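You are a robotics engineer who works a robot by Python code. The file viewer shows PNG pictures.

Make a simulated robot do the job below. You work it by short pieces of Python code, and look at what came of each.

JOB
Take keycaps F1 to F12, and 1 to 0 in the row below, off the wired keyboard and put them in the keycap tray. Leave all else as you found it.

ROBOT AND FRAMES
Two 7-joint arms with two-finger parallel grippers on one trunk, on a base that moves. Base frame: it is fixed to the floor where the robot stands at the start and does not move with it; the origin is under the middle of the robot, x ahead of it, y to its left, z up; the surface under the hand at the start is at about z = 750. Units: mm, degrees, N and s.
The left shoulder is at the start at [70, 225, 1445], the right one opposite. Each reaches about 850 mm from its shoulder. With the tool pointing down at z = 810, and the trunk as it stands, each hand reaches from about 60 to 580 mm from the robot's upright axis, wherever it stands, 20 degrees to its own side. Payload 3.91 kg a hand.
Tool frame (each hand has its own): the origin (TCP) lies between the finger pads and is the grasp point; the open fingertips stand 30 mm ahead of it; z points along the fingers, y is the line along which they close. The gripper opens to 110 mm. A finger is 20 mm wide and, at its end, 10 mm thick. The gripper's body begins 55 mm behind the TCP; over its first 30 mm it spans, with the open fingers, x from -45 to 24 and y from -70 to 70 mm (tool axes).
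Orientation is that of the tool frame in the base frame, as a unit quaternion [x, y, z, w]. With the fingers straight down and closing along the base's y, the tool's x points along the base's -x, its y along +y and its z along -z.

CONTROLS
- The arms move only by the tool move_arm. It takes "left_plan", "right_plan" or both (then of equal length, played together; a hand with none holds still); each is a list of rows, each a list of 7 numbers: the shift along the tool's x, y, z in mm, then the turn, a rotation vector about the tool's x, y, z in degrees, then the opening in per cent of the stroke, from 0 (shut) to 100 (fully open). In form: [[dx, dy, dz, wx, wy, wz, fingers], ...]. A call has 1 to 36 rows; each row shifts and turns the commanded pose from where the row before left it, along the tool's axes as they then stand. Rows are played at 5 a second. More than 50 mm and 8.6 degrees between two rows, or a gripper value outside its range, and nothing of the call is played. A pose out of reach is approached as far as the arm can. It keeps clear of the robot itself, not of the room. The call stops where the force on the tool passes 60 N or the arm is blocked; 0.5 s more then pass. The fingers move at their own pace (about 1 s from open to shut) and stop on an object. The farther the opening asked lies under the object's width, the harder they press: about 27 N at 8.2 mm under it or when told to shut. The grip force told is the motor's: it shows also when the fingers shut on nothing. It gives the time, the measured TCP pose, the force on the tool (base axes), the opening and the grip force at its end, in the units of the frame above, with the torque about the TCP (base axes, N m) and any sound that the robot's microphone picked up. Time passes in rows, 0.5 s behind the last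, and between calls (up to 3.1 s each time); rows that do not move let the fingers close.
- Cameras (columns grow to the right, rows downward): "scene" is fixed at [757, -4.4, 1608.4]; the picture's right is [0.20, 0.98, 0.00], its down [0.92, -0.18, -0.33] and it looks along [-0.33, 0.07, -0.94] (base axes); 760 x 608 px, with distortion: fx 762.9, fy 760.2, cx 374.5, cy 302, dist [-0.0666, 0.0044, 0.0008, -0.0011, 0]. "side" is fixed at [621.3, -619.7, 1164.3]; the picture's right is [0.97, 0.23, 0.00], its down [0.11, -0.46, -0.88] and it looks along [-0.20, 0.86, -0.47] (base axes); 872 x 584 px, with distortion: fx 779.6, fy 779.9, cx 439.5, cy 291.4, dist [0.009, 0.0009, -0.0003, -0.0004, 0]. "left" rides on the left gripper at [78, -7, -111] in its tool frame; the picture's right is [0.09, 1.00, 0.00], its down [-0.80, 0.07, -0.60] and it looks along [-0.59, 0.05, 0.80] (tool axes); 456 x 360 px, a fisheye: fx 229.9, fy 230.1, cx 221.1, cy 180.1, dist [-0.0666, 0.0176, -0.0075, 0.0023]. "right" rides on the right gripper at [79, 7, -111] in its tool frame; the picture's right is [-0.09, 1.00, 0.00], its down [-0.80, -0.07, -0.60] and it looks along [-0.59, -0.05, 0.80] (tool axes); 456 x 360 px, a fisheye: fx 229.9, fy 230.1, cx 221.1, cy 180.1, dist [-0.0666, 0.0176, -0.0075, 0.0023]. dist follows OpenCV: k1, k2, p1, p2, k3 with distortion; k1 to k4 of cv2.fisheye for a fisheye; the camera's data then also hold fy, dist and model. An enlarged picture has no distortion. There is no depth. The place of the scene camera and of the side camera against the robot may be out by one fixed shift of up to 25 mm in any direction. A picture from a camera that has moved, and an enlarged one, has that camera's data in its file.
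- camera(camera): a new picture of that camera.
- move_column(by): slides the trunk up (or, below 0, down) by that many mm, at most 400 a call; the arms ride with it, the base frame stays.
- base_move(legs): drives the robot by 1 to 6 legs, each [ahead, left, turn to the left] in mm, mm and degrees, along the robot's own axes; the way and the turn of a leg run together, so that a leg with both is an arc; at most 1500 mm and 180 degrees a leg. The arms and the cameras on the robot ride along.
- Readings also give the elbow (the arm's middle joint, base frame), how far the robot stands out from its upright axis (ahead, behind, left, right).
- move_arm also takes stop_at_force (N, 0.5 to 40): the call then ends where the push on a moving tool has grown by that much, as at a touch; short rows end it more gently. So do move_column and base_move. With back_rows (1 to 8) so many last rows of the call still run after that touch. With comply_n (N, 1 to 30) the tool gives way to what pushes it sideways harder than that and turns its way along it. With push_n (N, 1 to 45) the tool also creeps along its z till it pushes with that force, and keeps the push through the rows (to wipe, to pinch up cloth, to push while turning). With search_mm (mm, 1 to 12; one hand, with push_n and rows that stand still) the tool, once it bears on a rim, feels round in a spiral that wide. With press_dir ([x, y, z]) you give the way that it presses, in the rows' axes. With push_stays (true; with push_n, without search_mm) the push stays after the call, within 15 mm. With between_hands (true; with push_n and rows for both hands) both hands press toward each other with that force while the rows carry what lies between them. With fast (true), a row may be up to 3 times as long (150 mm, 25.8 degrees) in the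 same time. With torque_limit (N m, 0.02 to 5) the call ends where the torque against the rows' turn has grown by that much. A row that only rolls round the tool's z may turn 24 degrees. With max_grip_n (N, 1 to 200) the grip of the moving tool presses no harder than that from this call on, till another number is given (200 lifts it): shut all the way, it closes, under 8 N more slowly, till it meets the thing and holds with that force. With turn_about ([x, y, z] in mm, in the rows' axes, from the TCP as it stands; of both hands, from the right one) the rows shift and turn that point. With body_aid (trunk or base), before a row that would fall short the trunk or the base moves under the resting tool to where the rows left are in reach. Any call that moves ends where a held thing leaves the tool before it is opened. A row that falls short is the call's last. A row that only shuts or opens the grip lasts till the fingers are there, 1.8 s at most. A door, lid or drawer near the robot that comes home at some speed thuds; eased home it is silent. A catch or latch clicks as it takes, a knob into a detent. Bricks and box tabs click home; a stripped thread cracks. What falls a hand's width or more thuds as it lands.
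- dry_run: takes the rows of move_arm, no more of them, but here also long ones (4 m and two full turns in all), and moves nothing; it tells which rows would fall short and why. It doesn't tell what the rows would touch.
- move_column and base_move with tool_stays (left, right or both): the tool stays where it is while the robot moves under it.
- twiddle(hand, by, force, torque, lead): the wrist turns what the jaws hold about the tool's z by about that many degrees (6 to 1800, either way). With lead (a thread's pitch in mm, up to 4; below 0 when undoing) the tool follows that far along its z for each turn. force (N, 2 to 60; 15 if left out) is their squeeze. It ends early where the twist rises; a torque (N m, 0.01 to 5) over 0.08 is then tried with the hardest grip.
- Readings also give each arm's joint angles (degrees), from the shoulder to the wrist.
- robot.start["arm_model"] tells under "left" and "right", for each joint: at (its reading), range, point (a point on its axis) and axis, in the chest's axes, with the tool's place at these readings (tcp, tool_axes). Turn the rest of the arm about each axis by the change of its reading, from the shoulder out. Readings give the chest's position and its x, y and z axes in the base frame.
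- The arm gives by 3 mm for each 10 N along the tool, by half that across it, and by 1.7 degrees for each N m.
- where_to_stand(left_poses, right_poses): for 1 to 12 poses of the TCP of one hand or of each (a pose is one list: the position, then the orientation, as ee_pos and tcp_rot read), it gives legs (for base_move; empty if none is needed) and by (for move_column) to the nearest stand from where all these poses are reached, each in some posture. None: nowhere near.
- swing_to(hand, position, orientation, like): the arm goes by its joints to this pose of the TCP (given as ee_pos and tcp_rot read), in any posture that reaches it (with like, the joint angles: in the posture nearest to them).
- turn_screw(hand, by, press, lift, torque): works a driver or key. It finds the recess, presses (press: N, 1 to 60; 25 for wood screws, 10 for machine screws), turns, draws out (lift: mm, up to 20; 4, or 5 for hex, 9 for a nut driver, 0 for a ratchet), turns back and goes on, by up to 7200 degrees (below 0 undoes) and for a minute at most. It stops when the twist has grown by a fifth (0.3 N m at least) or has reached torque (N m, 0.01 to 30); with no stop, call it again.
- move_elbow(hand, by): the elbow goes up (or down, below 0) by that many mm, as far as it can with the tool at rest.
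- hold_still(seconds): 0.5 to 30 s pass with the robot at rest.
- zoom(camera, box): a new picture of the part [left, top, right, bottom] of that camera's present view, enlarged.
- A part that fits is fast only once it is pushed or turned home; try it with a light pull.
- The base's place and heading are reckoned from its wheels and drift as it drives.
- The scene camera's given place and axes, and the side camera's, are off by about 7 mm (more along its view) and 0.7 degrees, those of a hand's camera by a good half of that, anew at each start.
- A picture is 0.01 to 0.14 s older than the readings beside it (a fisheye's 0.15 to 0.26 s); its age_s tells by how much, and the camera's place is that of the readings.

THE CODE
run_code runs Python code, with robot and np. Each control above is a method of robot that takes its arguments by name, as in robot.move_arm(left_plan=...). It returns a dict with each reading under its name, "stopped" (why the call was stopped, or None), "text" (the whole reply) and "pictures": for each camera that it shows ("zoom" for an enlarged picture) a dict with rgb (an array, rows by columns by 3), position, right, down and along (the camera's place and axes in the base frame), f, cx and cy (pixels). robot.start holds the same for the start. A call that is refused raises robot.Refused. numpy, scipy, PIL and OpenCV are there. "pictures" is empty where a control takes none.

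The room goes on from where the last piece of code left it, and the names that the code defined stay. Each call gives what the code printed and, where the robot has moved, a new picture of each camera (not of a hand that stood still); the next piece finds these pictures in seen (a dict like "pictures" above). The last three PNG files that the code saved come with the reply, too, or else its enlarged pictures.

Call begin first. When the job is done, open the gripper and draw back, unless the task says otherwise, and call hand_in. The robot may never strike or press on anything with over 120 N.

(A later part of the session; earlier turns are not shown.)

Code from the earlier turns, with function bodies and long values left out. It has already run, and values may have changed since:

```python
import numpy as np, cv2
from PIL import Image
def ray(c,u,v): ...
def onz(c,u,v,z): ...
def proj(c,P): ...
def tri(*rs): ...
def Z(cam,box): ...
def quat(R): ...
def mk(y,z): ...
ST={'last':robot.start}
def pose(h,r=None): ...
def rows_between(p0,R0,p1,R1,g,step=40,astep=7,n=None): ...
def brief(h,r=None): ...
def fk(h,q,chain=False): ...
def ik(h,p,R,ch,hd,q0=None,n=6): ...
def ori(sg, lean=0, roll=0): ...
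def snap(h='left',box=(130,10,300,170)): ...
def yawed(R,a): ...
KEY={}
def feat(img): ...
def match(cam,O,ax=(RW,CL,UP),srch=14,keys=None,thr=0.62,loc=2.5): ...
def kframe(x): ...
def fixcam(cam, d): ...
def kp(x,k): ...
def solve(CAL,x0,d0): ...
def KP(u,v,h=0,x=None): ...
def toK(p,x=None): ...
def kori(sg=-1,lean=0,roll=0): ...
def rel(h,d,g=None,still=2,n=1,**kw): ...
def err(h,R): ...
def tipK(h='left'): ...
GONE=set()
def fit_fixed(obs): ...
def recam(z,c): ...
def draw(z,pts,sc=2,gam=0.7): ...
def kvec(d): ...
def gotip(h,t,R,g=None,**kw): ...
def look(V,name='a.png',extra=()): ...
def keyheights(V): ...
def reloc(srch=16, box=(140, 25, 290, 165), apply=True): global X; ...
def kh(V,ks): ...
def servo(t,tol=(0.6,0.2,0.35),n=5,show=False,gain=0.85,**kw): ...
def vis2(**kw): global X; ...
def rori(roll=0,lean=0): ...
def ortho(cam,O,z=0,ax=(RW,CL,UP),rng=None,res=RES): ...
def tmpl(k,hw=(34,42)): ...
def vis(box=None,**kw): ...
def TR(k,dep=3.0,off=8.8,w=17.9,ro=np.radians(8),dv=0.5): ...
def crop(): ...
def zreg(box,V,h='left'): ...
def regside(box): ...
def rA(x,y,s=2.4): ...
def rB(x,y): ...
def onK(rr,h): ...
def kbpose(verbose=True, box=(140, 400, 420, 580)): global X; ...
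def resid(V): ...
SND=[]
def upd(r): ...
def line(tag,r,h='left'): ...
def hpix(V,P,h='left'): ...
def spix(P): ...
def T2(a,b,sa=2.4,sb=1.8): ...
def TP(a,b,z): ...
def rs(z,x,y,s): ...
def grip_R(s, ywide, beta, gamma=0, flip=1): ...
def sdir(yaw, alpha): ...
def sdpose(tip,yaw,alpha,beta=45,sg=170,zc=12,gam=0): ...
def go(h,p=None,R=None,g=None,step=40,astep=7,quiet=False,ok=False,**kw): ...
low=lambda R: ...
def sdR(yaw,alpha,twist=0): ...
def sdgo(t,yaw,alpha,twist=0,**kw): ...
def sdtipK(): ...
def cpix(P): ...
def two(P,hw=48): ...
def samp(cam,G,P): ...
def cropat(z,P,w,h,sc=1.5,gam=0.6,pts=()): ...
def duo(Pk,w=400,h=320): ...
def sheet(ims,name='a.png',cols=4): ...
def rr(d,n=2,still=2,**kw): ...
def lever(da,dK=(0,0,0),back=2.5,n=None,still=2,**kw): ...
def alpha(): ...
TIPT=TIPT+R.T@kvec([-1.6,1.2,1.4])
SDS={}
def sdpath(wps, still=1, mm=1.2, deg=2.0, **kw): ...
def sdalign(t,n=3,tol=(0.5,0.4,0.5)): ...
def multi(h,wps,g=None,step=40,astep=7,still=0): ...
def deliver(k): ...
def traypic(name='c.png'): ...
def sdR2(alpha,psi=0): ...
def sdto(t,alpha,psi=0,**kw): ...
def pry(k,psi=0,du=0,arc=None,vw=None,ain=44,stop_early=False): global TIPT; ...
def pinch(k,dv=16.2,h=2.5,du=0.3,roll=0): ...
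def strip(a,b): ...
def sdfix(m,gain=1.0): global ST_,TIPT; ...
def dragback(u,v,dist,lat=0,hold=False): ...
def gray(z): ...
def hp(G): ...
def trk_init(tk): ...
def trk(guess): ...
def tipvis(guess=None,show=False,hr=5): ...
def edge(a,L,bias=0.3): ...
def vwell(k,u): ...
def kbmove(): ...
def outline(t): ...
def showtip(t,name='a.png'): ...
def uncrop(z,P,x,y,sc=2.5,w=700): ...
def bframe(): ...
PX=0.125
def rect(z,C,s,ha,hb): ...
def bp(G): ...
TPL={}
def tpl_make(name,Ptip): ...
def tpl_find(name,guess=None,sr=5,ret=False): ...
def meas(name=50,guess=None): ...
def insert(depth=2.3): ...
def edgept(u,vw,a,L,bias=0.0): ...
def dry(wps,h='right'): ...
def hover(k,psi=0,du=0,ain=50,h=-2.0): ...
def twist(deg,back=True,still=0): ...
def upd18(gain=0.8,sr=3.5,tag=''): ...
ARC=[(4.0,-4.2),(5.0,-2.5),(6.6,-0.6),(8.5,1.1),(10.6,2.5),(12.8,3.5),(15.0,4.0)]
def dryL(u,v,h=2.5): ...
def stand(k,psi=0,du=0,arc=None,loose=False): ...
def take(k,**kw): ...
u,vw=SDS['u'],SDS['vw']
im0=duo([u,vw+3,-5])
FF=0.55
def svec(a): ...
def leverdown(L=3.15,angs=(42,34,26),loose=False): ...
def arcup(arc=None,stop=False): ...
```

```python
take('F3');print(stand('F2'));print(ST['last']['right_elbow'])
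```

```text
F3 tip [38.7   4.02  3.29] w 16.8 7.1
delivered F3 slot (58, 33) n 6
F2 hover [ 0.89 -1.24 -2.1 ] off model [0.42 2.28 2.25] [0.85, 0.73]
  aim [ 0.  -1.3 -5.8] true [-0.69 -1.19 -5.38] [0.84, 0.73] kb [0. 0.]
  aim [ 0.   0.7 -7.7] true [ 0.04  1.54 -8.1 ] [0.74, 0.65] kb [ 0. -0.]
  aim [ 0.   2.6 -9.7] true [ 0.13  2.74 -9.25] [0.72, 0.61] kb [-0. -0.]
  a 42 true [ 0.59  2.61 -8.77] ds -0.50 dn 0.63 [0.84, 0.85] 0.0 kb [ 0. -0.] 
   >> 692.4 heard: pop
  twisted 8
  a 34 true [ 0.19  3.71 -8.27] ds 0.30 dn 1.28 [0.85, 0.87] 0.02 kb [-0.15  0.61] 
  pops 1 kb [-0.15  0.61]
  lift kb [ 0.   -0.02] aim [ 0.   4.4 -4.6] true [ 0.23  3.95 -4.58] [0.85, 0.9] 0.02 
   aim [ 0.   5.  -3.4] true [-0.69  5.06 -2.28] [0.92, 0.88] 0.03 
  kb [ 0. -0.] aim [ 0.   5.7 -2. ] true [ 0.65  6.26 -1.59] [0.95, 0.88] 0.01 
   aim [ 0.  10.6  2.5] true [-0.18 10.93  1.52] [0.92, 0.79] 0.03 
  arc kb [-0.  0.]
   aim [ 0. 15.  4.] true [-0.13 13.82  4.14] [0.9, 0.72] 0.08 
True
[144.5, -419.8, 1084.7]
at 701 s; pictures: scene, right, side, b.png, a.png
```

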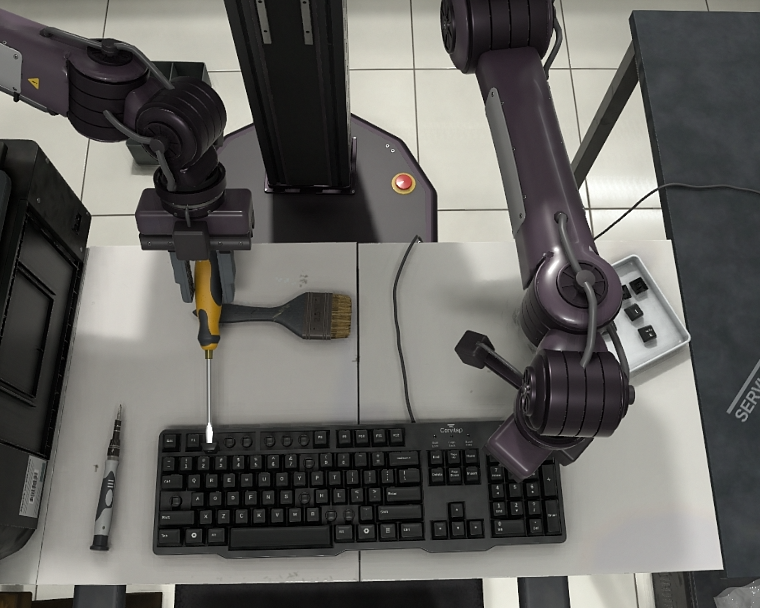

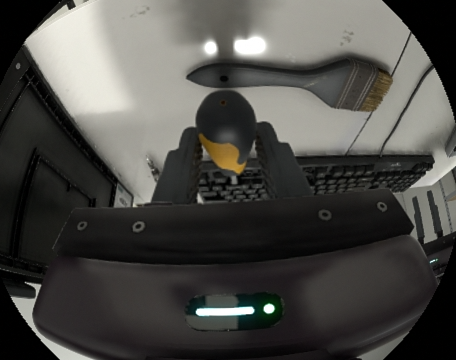

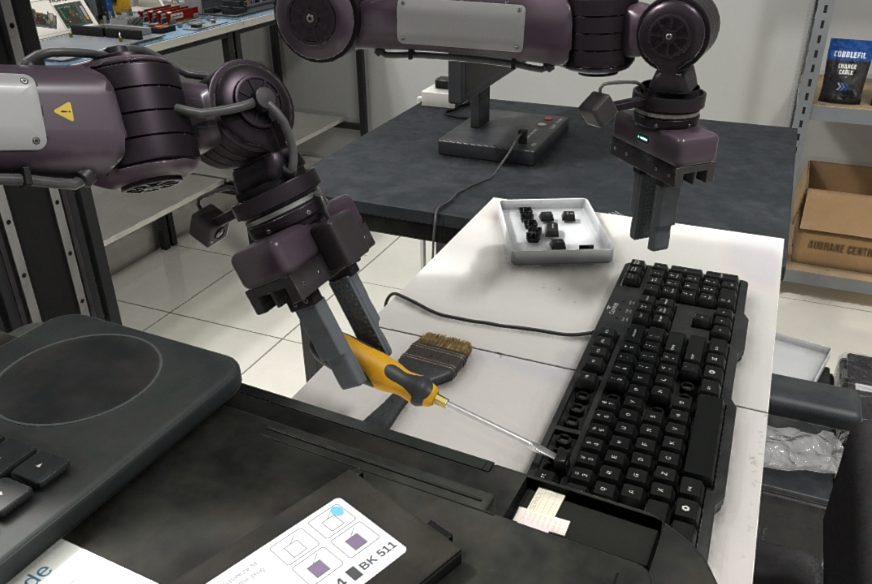

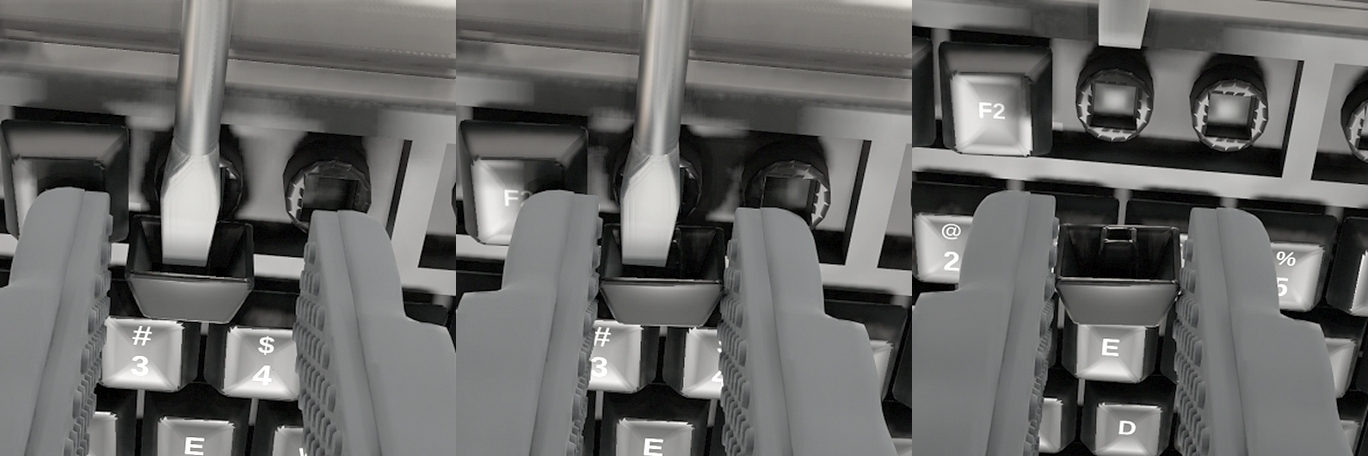

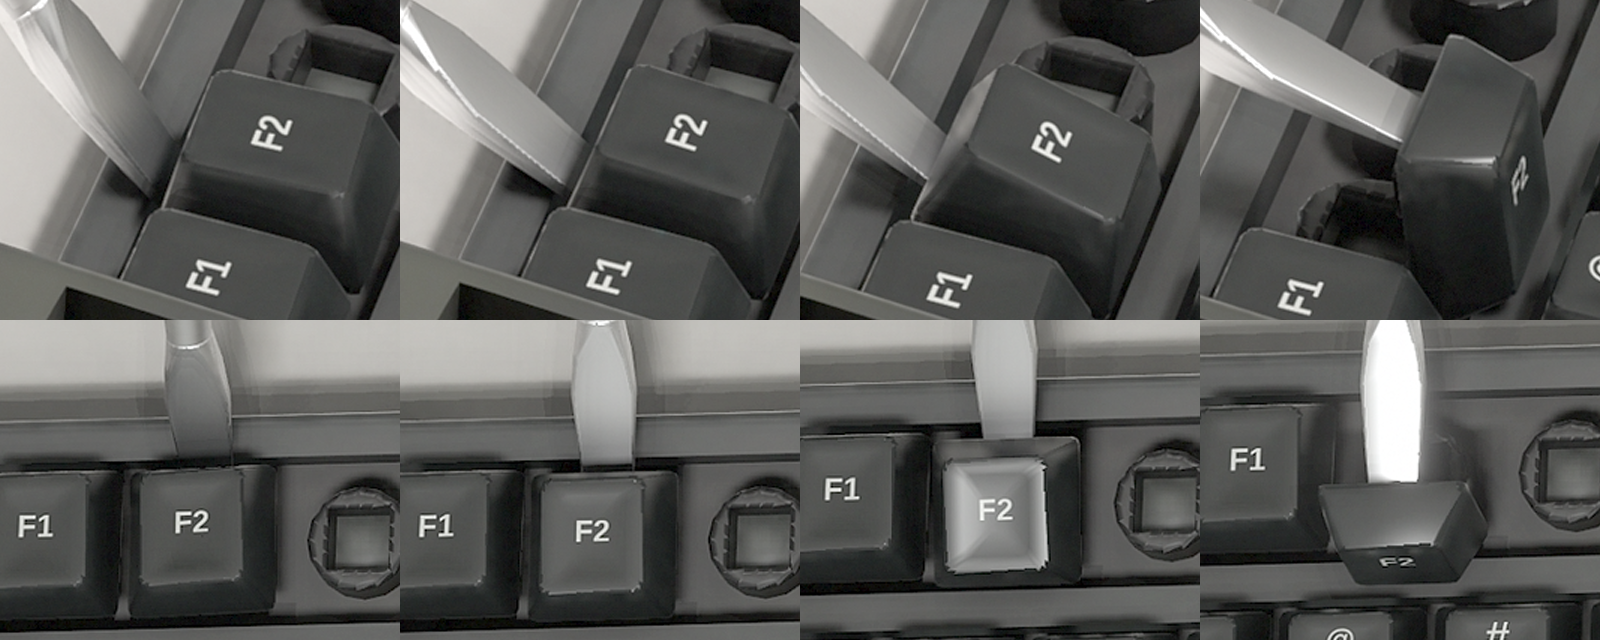

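```python
def settle(dv=15.0,h=4.0):
    u,vw=SDS['u'],SDS['vw']
    for i in range(2):
        if SDS['t'][1]-vw>dv-0.6: break
        sdpath([(u,vw+dv,h,18)],still=2);upd18(1)
settle();take('F2');hover('F1');showtip(SDS['t']);print(TIPT,ST['last']['right_joint angles'],ST['last']['right_elbow'])
```

```text
aim [ 0. 15.  4.] true [-0.27 15.18  3.61] [0.88, 0.67] 0.01 
F2 tip [18.27  3.14  2.39] w 17.7 4.0
delivered F2 slot (38, 33) n 7
F1 hover [ 0.23 -0.67  0.82] off model [0.18 1.33 0.09] [0.77, 0.69]
[-119.61    3.57  138.75] [76.7, 23.1, -99.7, 94.8, -79.7, -9.6, 159.0] [345.0, -402.3, 1256.7]
at 730 s; pictures: scene, right, side, b.png, a.png
```

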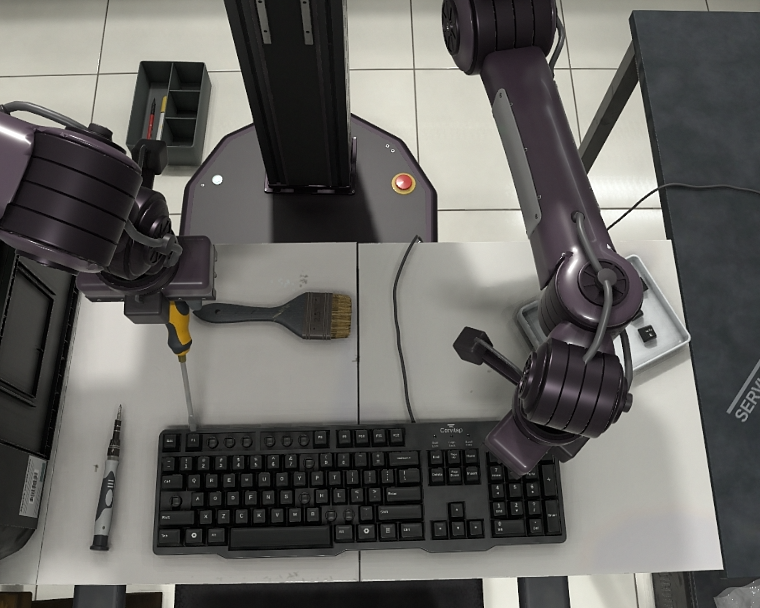

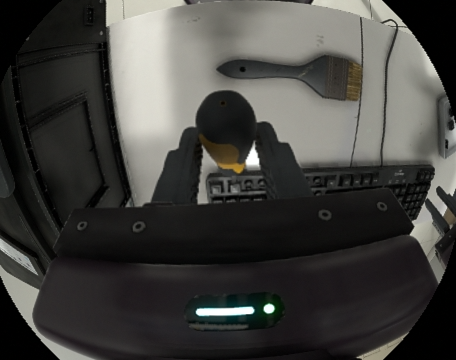

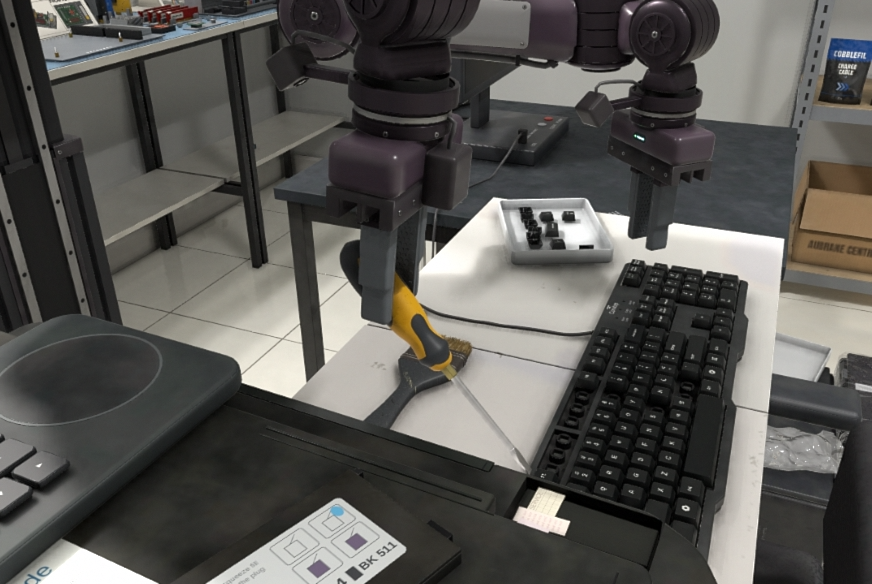

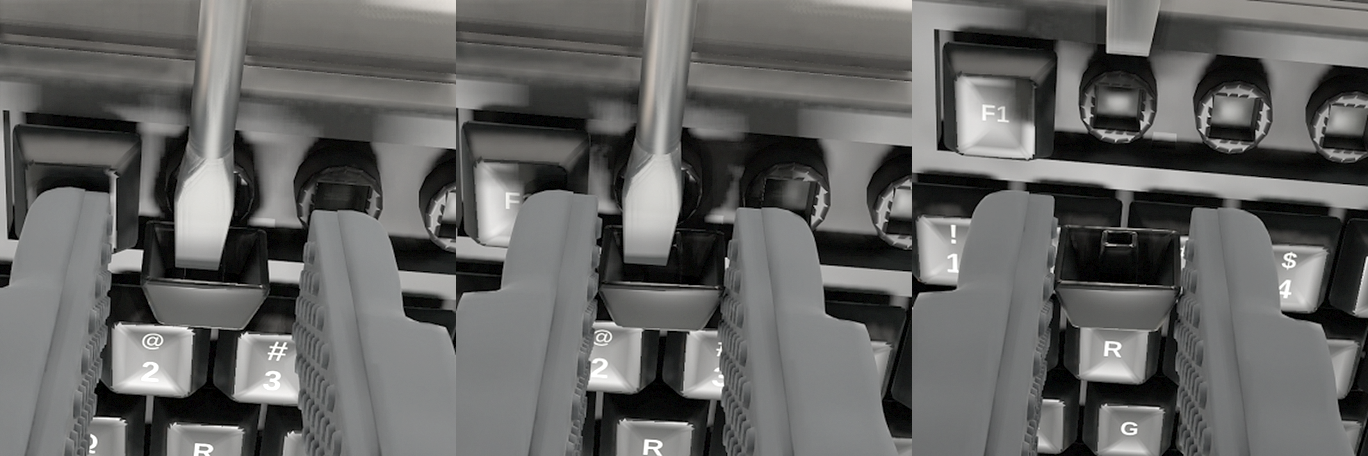

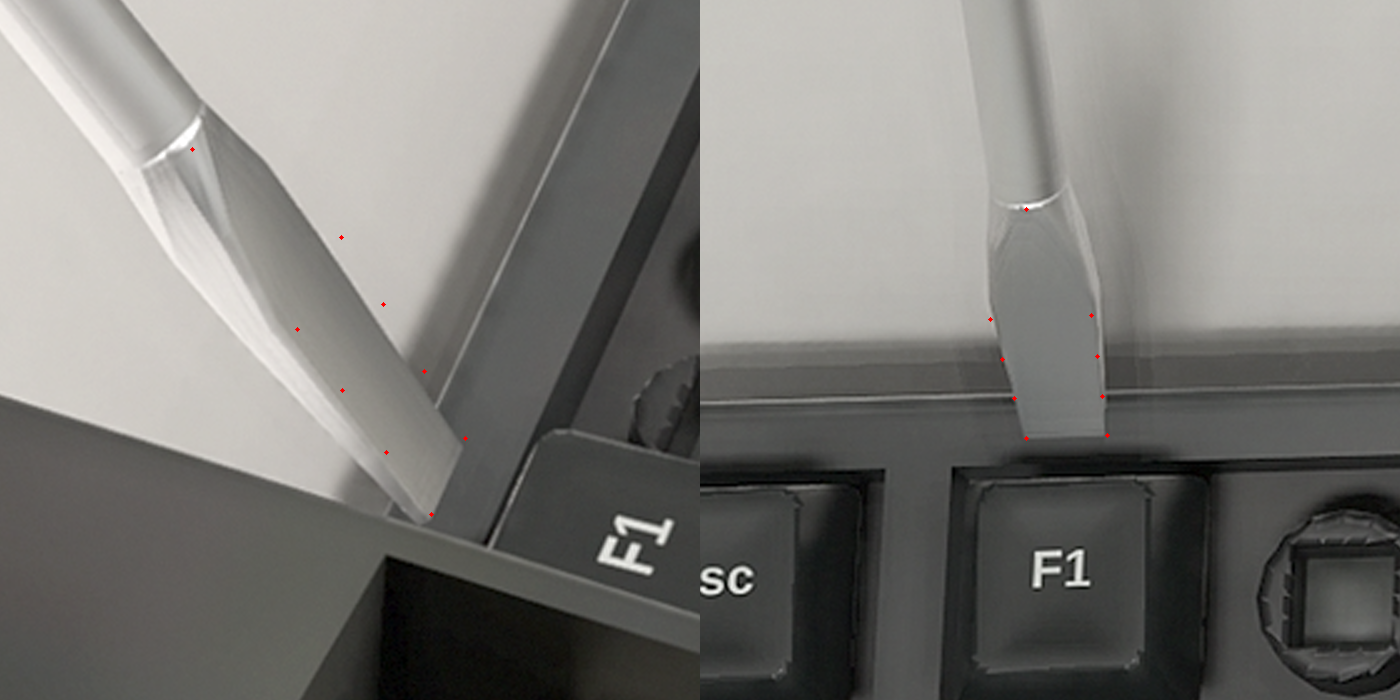

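```python
am=robot.start['arm_model']['right']
print({k:(v if k!='joints' else None) for k,v in am.items()} if isinstance(am,dict) else am)
try:
    for j in am['joints']: print(j)
except Exception as e: print(e)
u,vw=SDS['u'],SDS['vw']
print(dry([((u,vw+3,-10),50,0),((u,vw+3,-8),42,0),((u,vw+3,-8),34,0),((u,vw+3,-8),26,0),((u,vw+3,-8),18,0),((u,vw+14,4),18,0),((u,vw-8,9),18,0)]))
print(SND[-4:],ST['last']['chest position'])
```

```text
{'at': [-11.23, 1.26, -4.94, 104.25, 5.33, -92.88, -0.24], 'range': [[-66.0, 170.0], [-23.0, 147.0], [-147.0, 147.0], [2.0, 144.0], [-84.0, 84.0], [-115.0, 115.0], [-172.0, 172.0]], 'point': [[66.3, -154.6, 0.4], [66.3, -224.6, 0.4], [49.1, -226.7, -87.9], [28.2, -229.6, -297.8], [312.8, -204.3, -302.4], [387.7, -204.6, -298.3], [387.9, -204.6, -353.3]], 'axis': [[0.0, -1.0, 0.0002], [-0.9814, 0.0, 0.1922], [-0.1922, -0.0223, -0.9811], [0.0888, -0.996, 0.0052], [0.0543, -0.0004, -0.9985], [-0.004, -1.0, 0.0002], [0.0041, -0.0002, -1.0]], 'slides': [False, False, False, False, False, False, False], 'tcp': [388.4, -204.6, -488.3], 'tool_axes': [[-1.0, -0.0002, -0.0041], [-0.0002, 1.0, -0.0002], [0.0041, -0.0002, -1.0]]}
'joints'
every row is in reach
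[(514.8, 'heard: pop'), (581.9, 'heard: pop'), (626.2, 'heard: pop'), (692.4, 'heard: pop')] [76.9, -13.4, 1326.7]
at 730 s; pictures: scene, side
```

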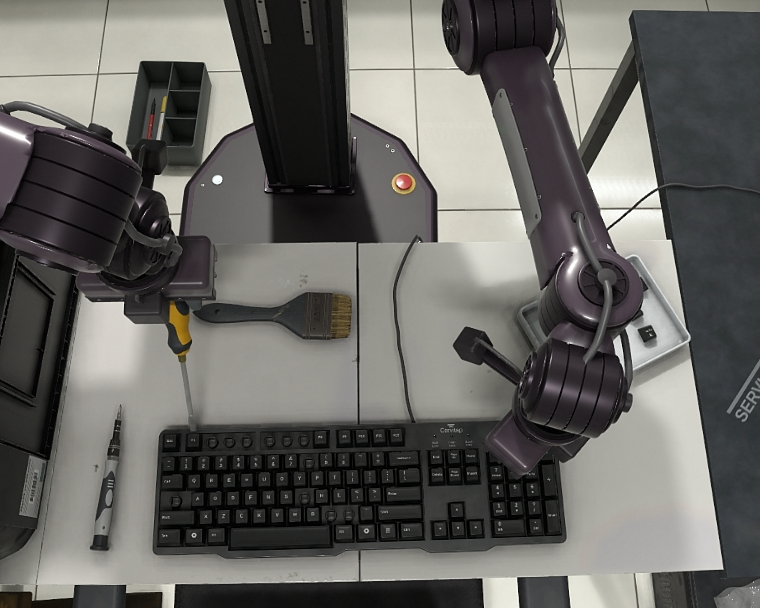

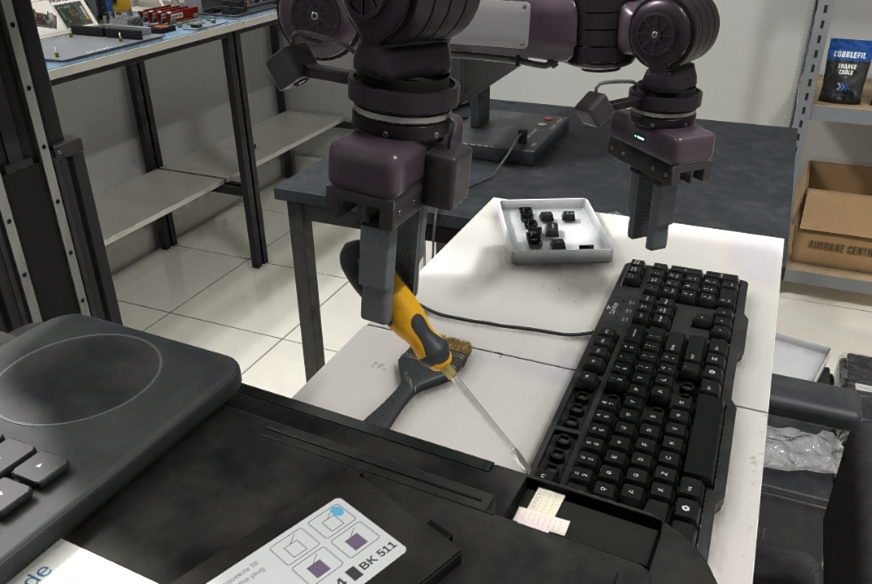

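```python
sdpath([(u,vw-4,6,50)],mm=2,still=2)
for a_ in (50,42,34,26,18,26,34,42,50):
    r=sdpath([(u,vw-4,6,a_)],still=2,deg=2.7) if a_!=SDS['a'] else ST['last']
    t,qs,e=tpl_find(a_,SDS['t'],5);print(a_,np.round(t-SDS['t'],2),qs,e,r['right_joint angles'],r['right_elbow'])
```

```text
50 [ 0.08  0.24 -1.58] [0.8, 0.69] 0.09 [82.9, 22.2, -107.0, 97.2, -74.6, -4.8, 162.1] [354.2, -402.1, 1286.1]
42 [ 0.12 -0.37 -0.29] [0.9, 0.9] 0.01 [81.2, 24.2, -109.3, 105.3, -71.0, -17.1, 167.8] [343.4, -406.5, 1276.0]
34 [ 0.39 -0.31 -0.24] [0.94, 0.94] 0.01 [78.8, 23.6, -113.6, 109.7, -67.3, -30.0, 172.2] [344.2, -401.0, 1269.2]
26 [ 0.51 -0.14  0.06] [0.96, 0.93] 0.03 [72.4, 24.3, -114.2, 111.7, -65.5, -45.3, 172.7] [333.8, -409.0, 1235.2]
18 [-0.66 -0.47 -0.86] [0.95, 0.91] 0.0 [64.9, 26.0, -116.0, 111.3, -56.4, -61.0, 166.0] [312.4, -412.5, 1203.5]
26 [-0.59  0.11  0.07] [0.97, 0.91] 0.01 [63.7, 28.4, -104.2, 111.5, -70.1, -50.3, 167.4] [305.9, -419.9, 1200.0]
34 [ 0.29 -0.92 -0.89] [0.94, 0.93] 0.0 [66.2, 27.9, -98.8, 108.9, -76.9, -37.7, 167.1] [314.3, -418.5, 1212.4]
42 [ 0.39  0.33 -1.14] [0.91, 0.89] 0.01 [73.8, 25.8, -100.1, 104.3, -78.1, -22.1, 165.6] [331.0, -411.5, 1240.0]
50 [ 0.29 -1.15 -1.35] [0.8, 0.7] 0.08 [78.7, 23.2, -102.0, 96.6, -78.2, -8.3, 160.8] [344.1, -401.2, 1267.3]
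at 741 s; pictures: scene, right, side, 1371_zoom.png, 1373_zoom.png, 1374_zoom.png
```

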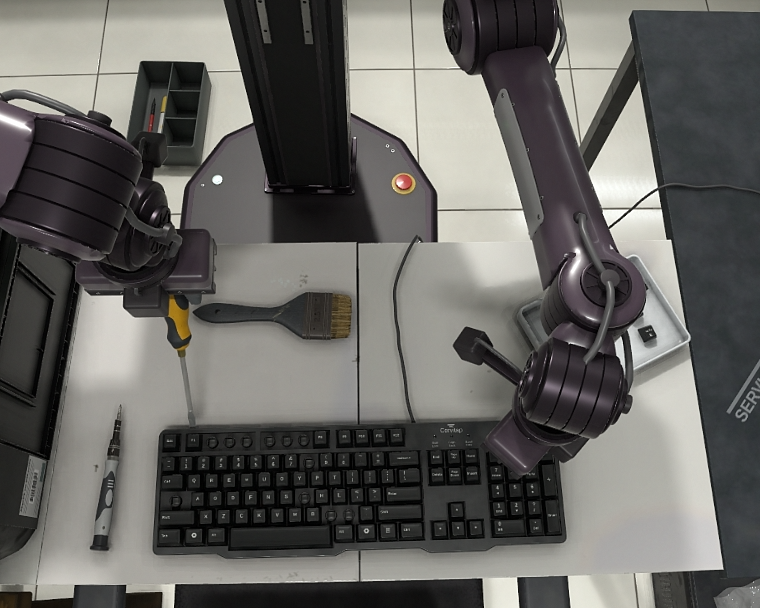

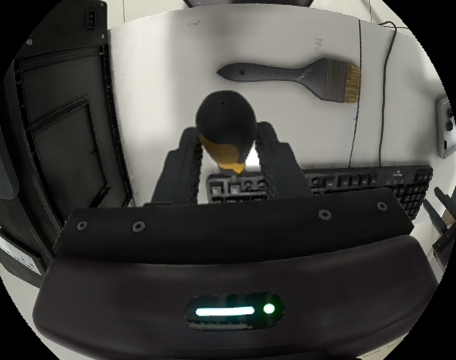

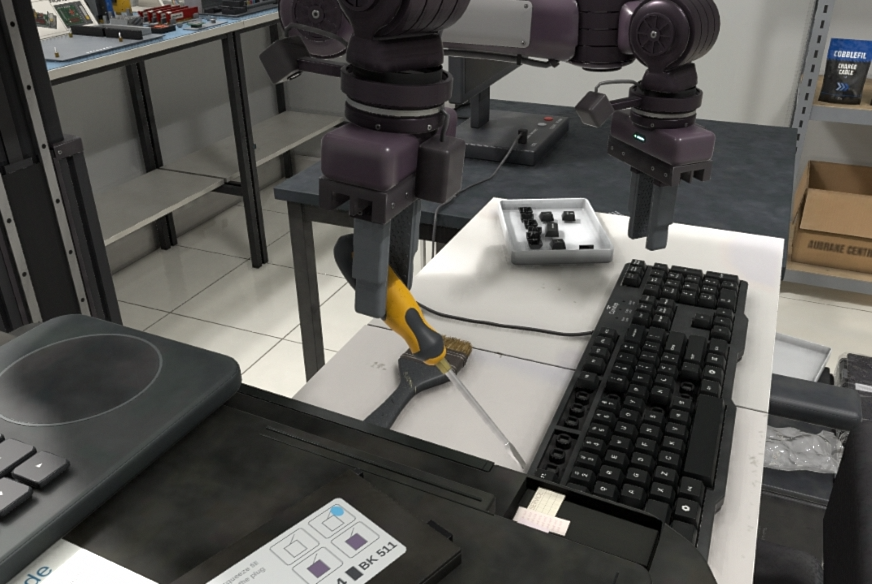

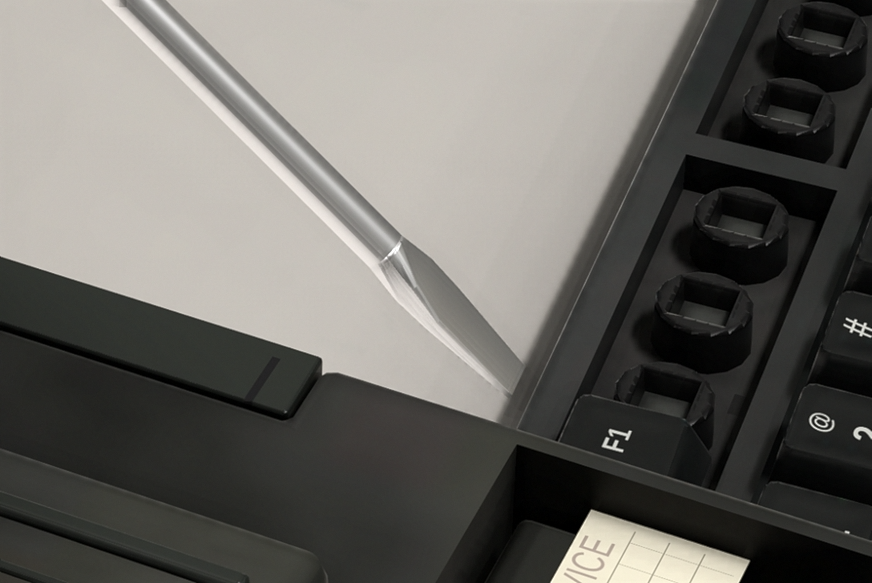

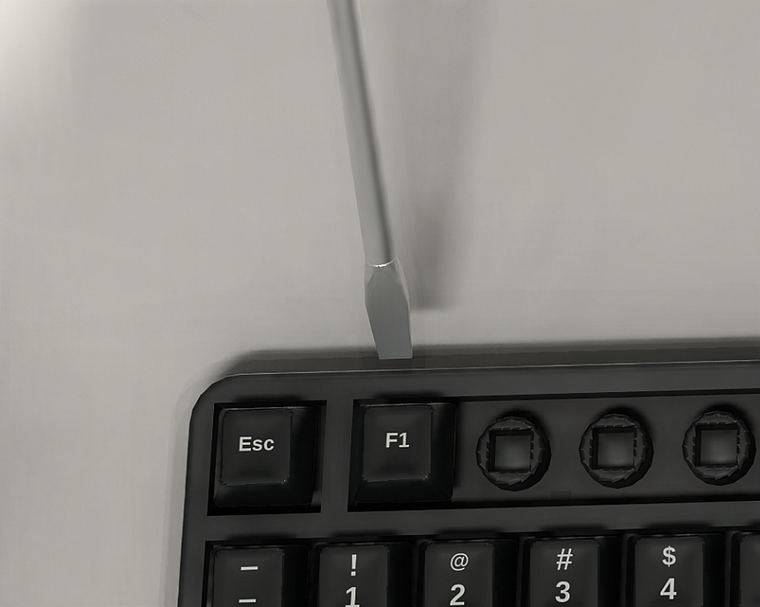

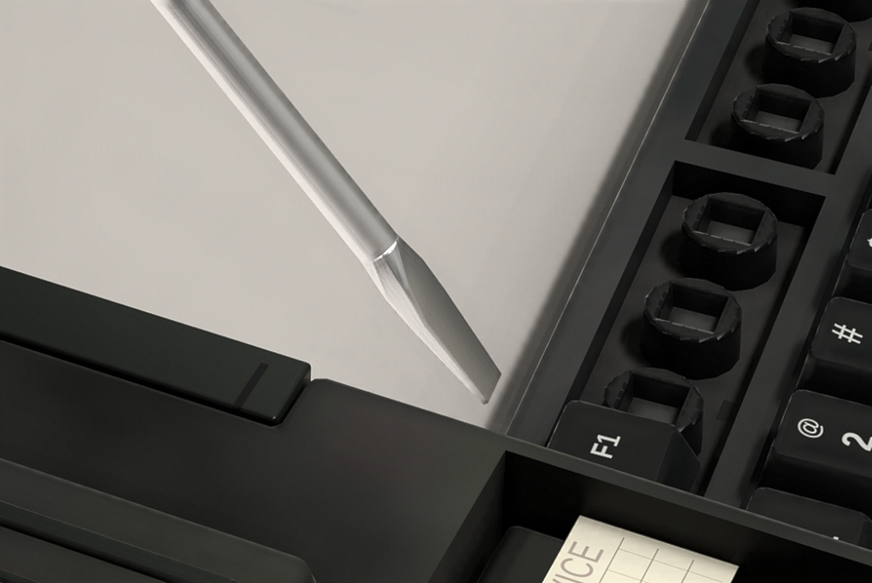

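```python
def tpl_find(name,guess=None,sr=5):
    s,y,n=bframe();p,R=pose('right');P0=p+R@TIPT if guess is None else KP(*guess);C=P0-s*17;rays=[];qs=[];Hs=[]
    for j,(z,T) in enumerate(zip(two(P0-s*14),TPL[name])):
        G,b=rect(z,C,s,7.5+sr+2,3.6+sr+2);H=bp(G)[16:-16,16:-16];Tn=T.shape[0]
        if j==1 and toK(P0)[0]<9: T=T[:52];H=H[:-(Tn-52)]
        M=cv2.matchTemplate(H,T,cv2.TM_CCOEFF_NORMED)
        iy,ix=np.unravel_index(np.argmax(M[1:-1,1:-1]),(M.shape[0]-2,M.shape[1]-2));iy+=1;ix+=1
        dx=0.5*(M[iy,ix-1]-M[iy,ix+1])/(M[iy,ix-1]-2*M[iy,ix]+M[iy,ix+1]-1e-9);dy=0.5*(M[iy-1,ix]-M[iy+1,ix])/(M[iy-1,ix]-2*M[iy,ix]+M[iy+1,ix]-1e-9)
        a_=(iy+dy+16+(Tn-1)/2)*PX-(7.5+sr+2);b_=(ix+dx+16+(T.shape[1]-1)/2)*PX-(3.6+sr+2)
        Q=C+a_*s+b_*b;rays.append(ray(z,*proj(z,Q)[0]));qs.append(round(float(M[iy,ix]),2));Hs.append(G)
        if j==0: Q0=Q;d0=Q-np.array(z['position']);d0/=-d0[2]
    Cn,e=tri(*rays);ST['Hs']=Hs
    if (qs[1]<0.55 or e[0]>0.25) and qs[0]>0.6 and guess is not None:
        Cn=Q0+d0*(Q0[2]-C[2]);return toK(Cn+s*17),[qs[0],qs[0],'scene only',qs[1],e[0]][:2],0.111
    return toK(Cn+s*17),qs,e[0]
FF=0.15
print(stand('F1',du=1.5));print(ST['last']['right_joint angles'])
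```

```text
F1 hover [ 0.16 -3.57 -0.7 ] off model [0.95 1.2  1.43] [0.81, 0.82]
  aim [ 0.  -1.3 -5.8] true [-0.77 -0.32 -7.08] [0.78, 0.81] kb [-0. -0.]
  aim [ 0.   0.7 -7.7] true [-0.5   1.48 -7.76] [0.74, 0.8] kb [ 0. -0.]
  aim [ 0.   2.6 -9.7] true [ 0.53  2.53 -8.94] [0.71, 0.8] kb [ 0. -0.]
  a 42 true [-0.13  2.88 -8.9 ] ds -0.22 dn 0.72 [0.78, 0.87] 0.03 kb [-0.  0.] 
   >> 751.7 heard: pop
  twisted 8
  a 34 true [-0.45  4.04 -8.56] ds 0.73 dn 1.22 [0.83, 0.91] 0.01 kb [-0.03  0.25] 
  pops 1 kb [-0.03  0.25]
  lift kb [ 0.01 -0.02] aim [ 0.   4.4 -4.6] true [ 0.26  4.16 -4.29] [0.82, 0.92] 0.05 
   aim [ 0.   5.  -3.4] true [-1.24  3.88 -2.62] [0.92, 0.92] 0.03 
  kb [ 0. -0.] aim [ 0.   5.7 -2. ] true [ 0.6   5.75 -1.95] [0.95, 0.92] 0.01 
   aim [ 0.  10.6  2.5] true [ 0.95 10.45  1.99] [0.92, 0.91] 0.08 
  arc kb [ 0. -0.]
   aim [ 0. 15.  4.] true [ 0.65 15.49  4.59] [0.85, 0.89] 0.0 
True
[52.9, 31.2, -101.4, 108.4, -53.5, -65.2, 148.8]
at 760 s; pictures: scene, right, side, a.png
```

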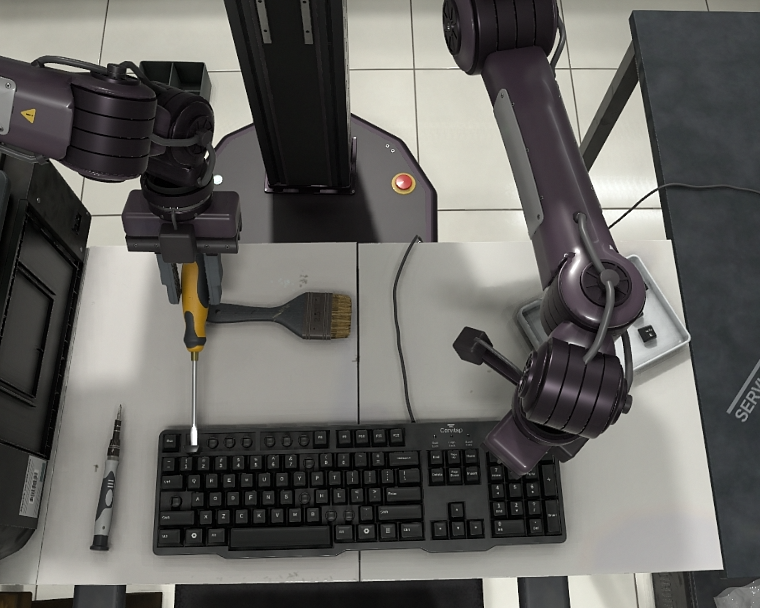

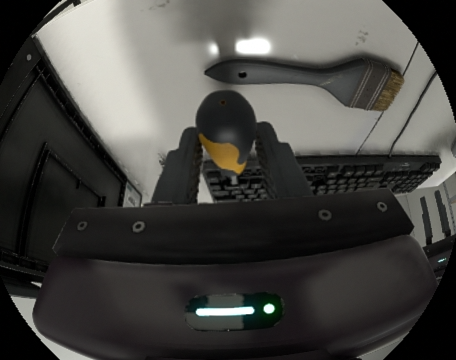

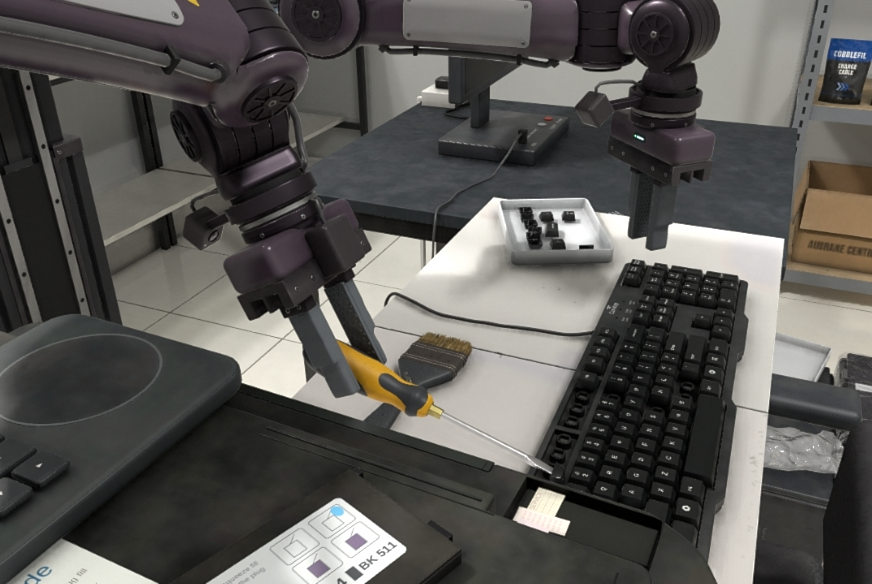

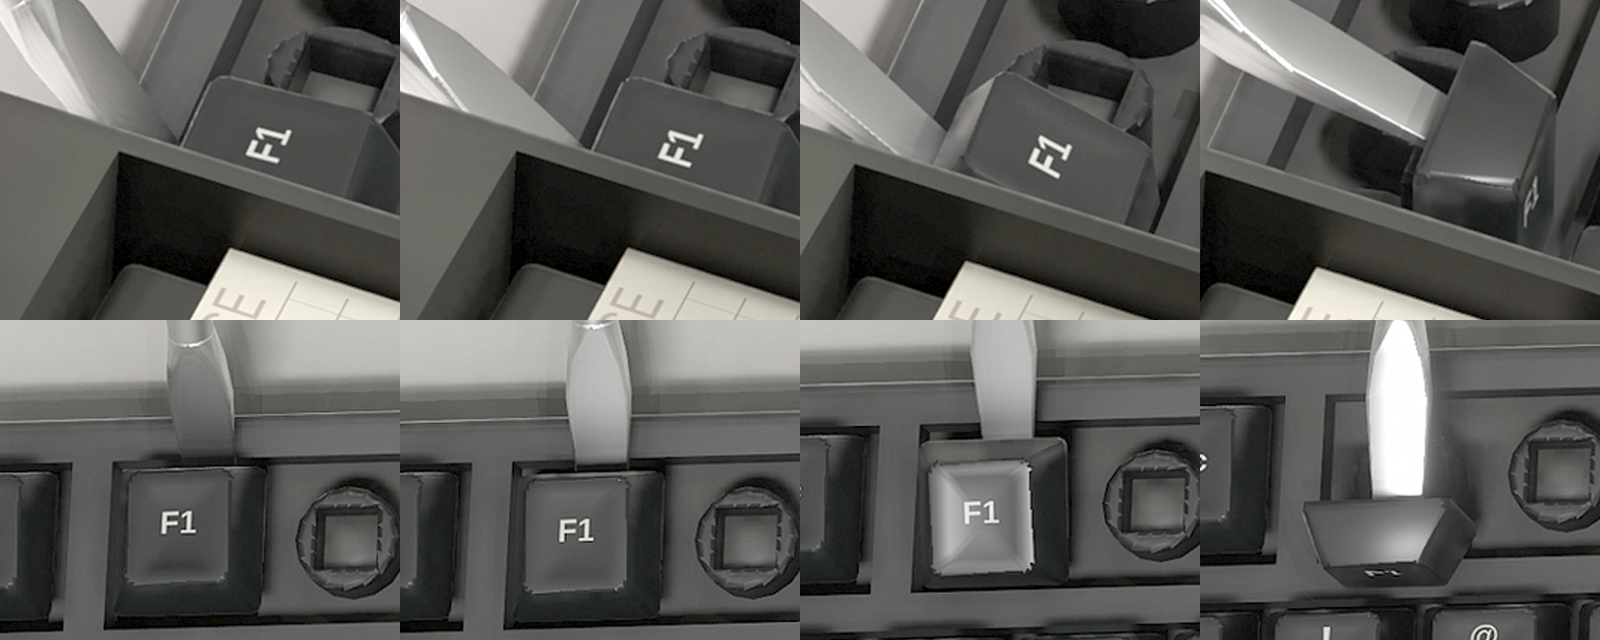

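```python
txt=dryL(0,SDS['vw']+16.2);print(txt)
if 'every row' in txt: take('F1');traypic('c.png');kbpose()
```

```text
every row is in reach
F1 tip [0.02 4.5  2.34] w 17.1 4.6
delivered F1 slot (18, 33) n 8
kb 47 [0.02 0.02 0.  ] 0.19 off start [-3.6   6.99] [ -3.97 -10.09]
at 787 s; pictures: scene, right, side, b.png, c.png
```

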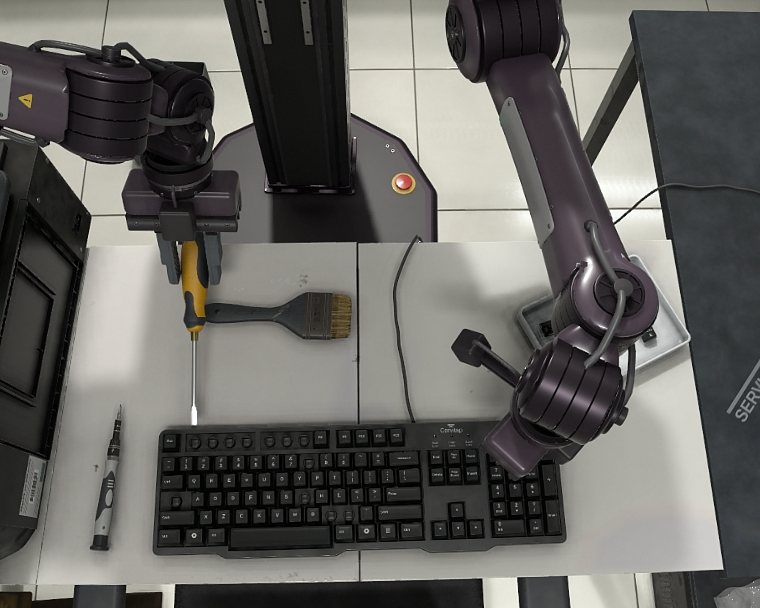

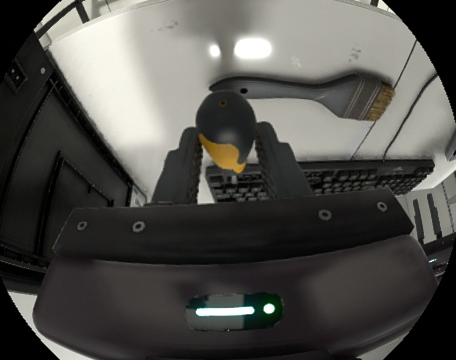

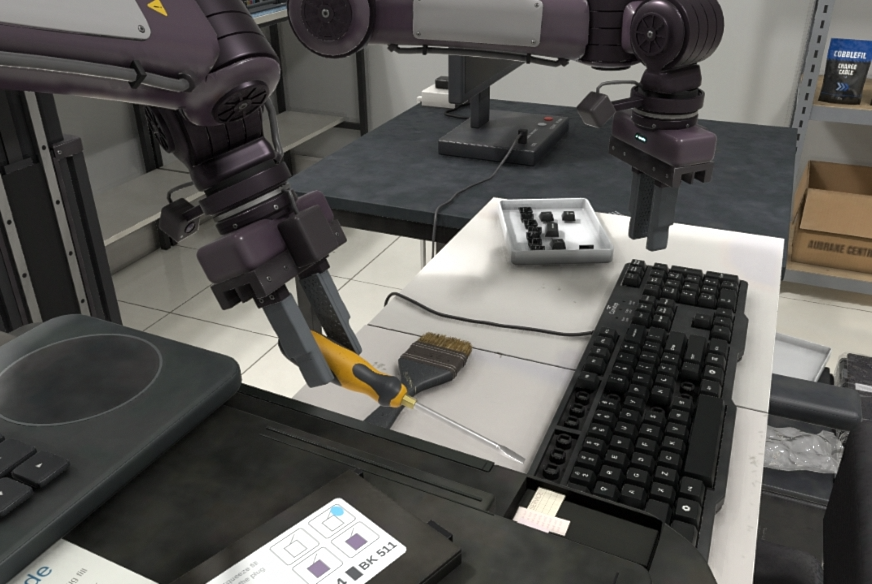

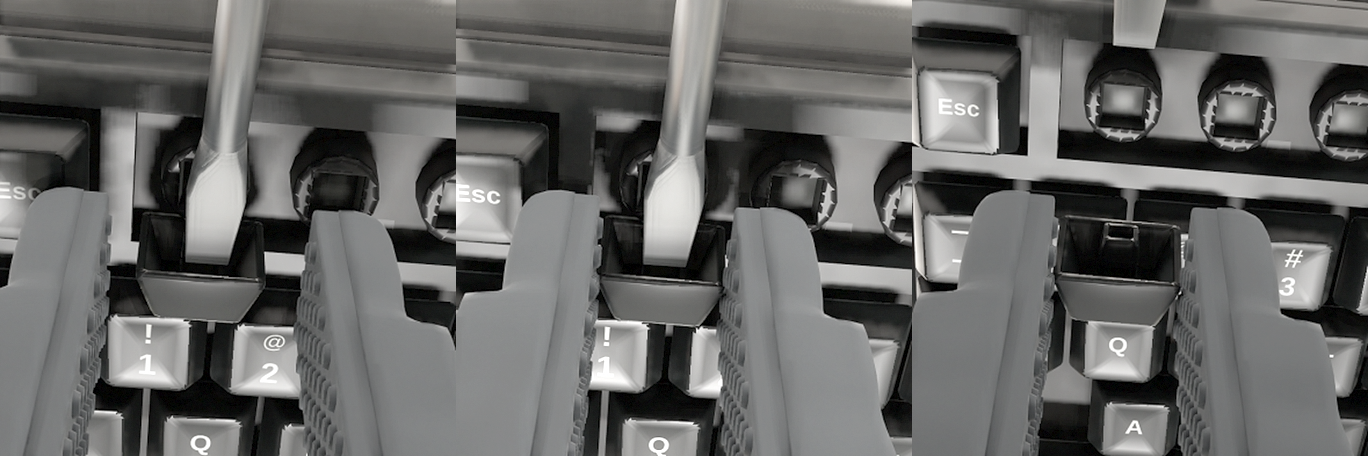

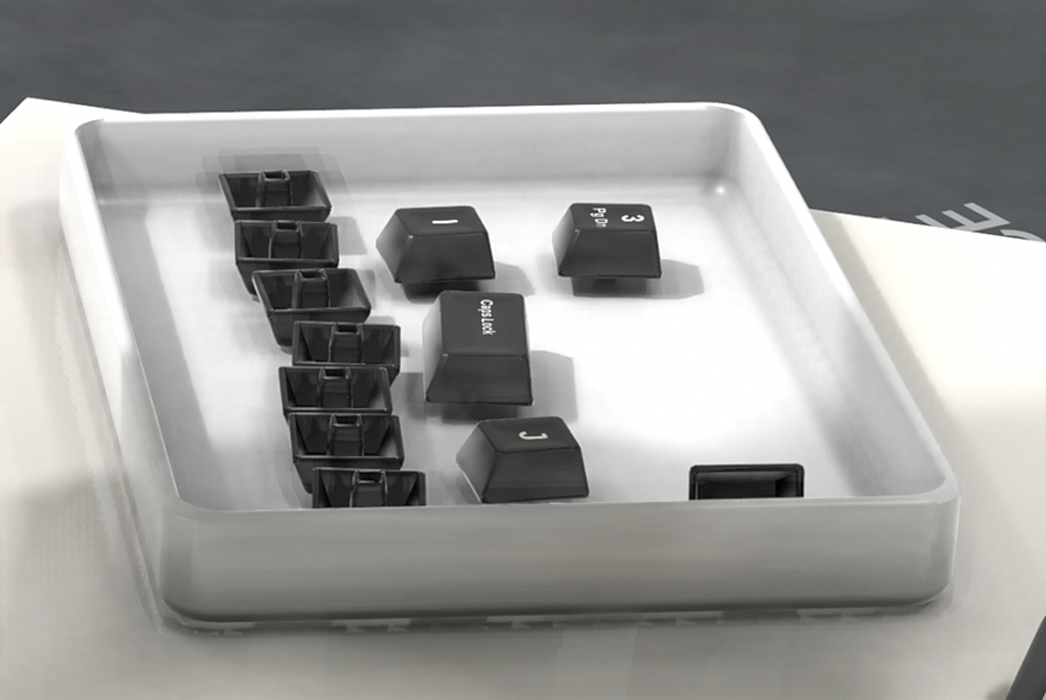

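```python
k='3';kbpose(False);u=KEY[k][0];vw=vwell(k,u);SDS.update(vw=vw,u=u,k=k,ain=50,psi=0)
sdto([u,-15,10],35,step=20,astep=5);sdto([u,vw-8,8],50,step=10,astep=5);sdto([u,vw-3.2,-2],50,step=4);r=rel('right',[0,0,0],still=2)
print(r['right_joint angles'],r['right_elbow'])
t,qs,e=tpl_find(50);print(t-[u,vw,0],qs,e,sdtipK()-[u,vw,0]);showtip(t)
```

```text
[78.4, 15.0, -100.9, 85.2, -79.3, -5.7, 158.0] [365.9, -362.8, 1262.0]
[ 1.42 -2.73  0.24] [0.38, 0.3] 0.3 [ 0.19 -2.5  -0.62]
at 792 s; pictures: scene, right, side, a.png
```

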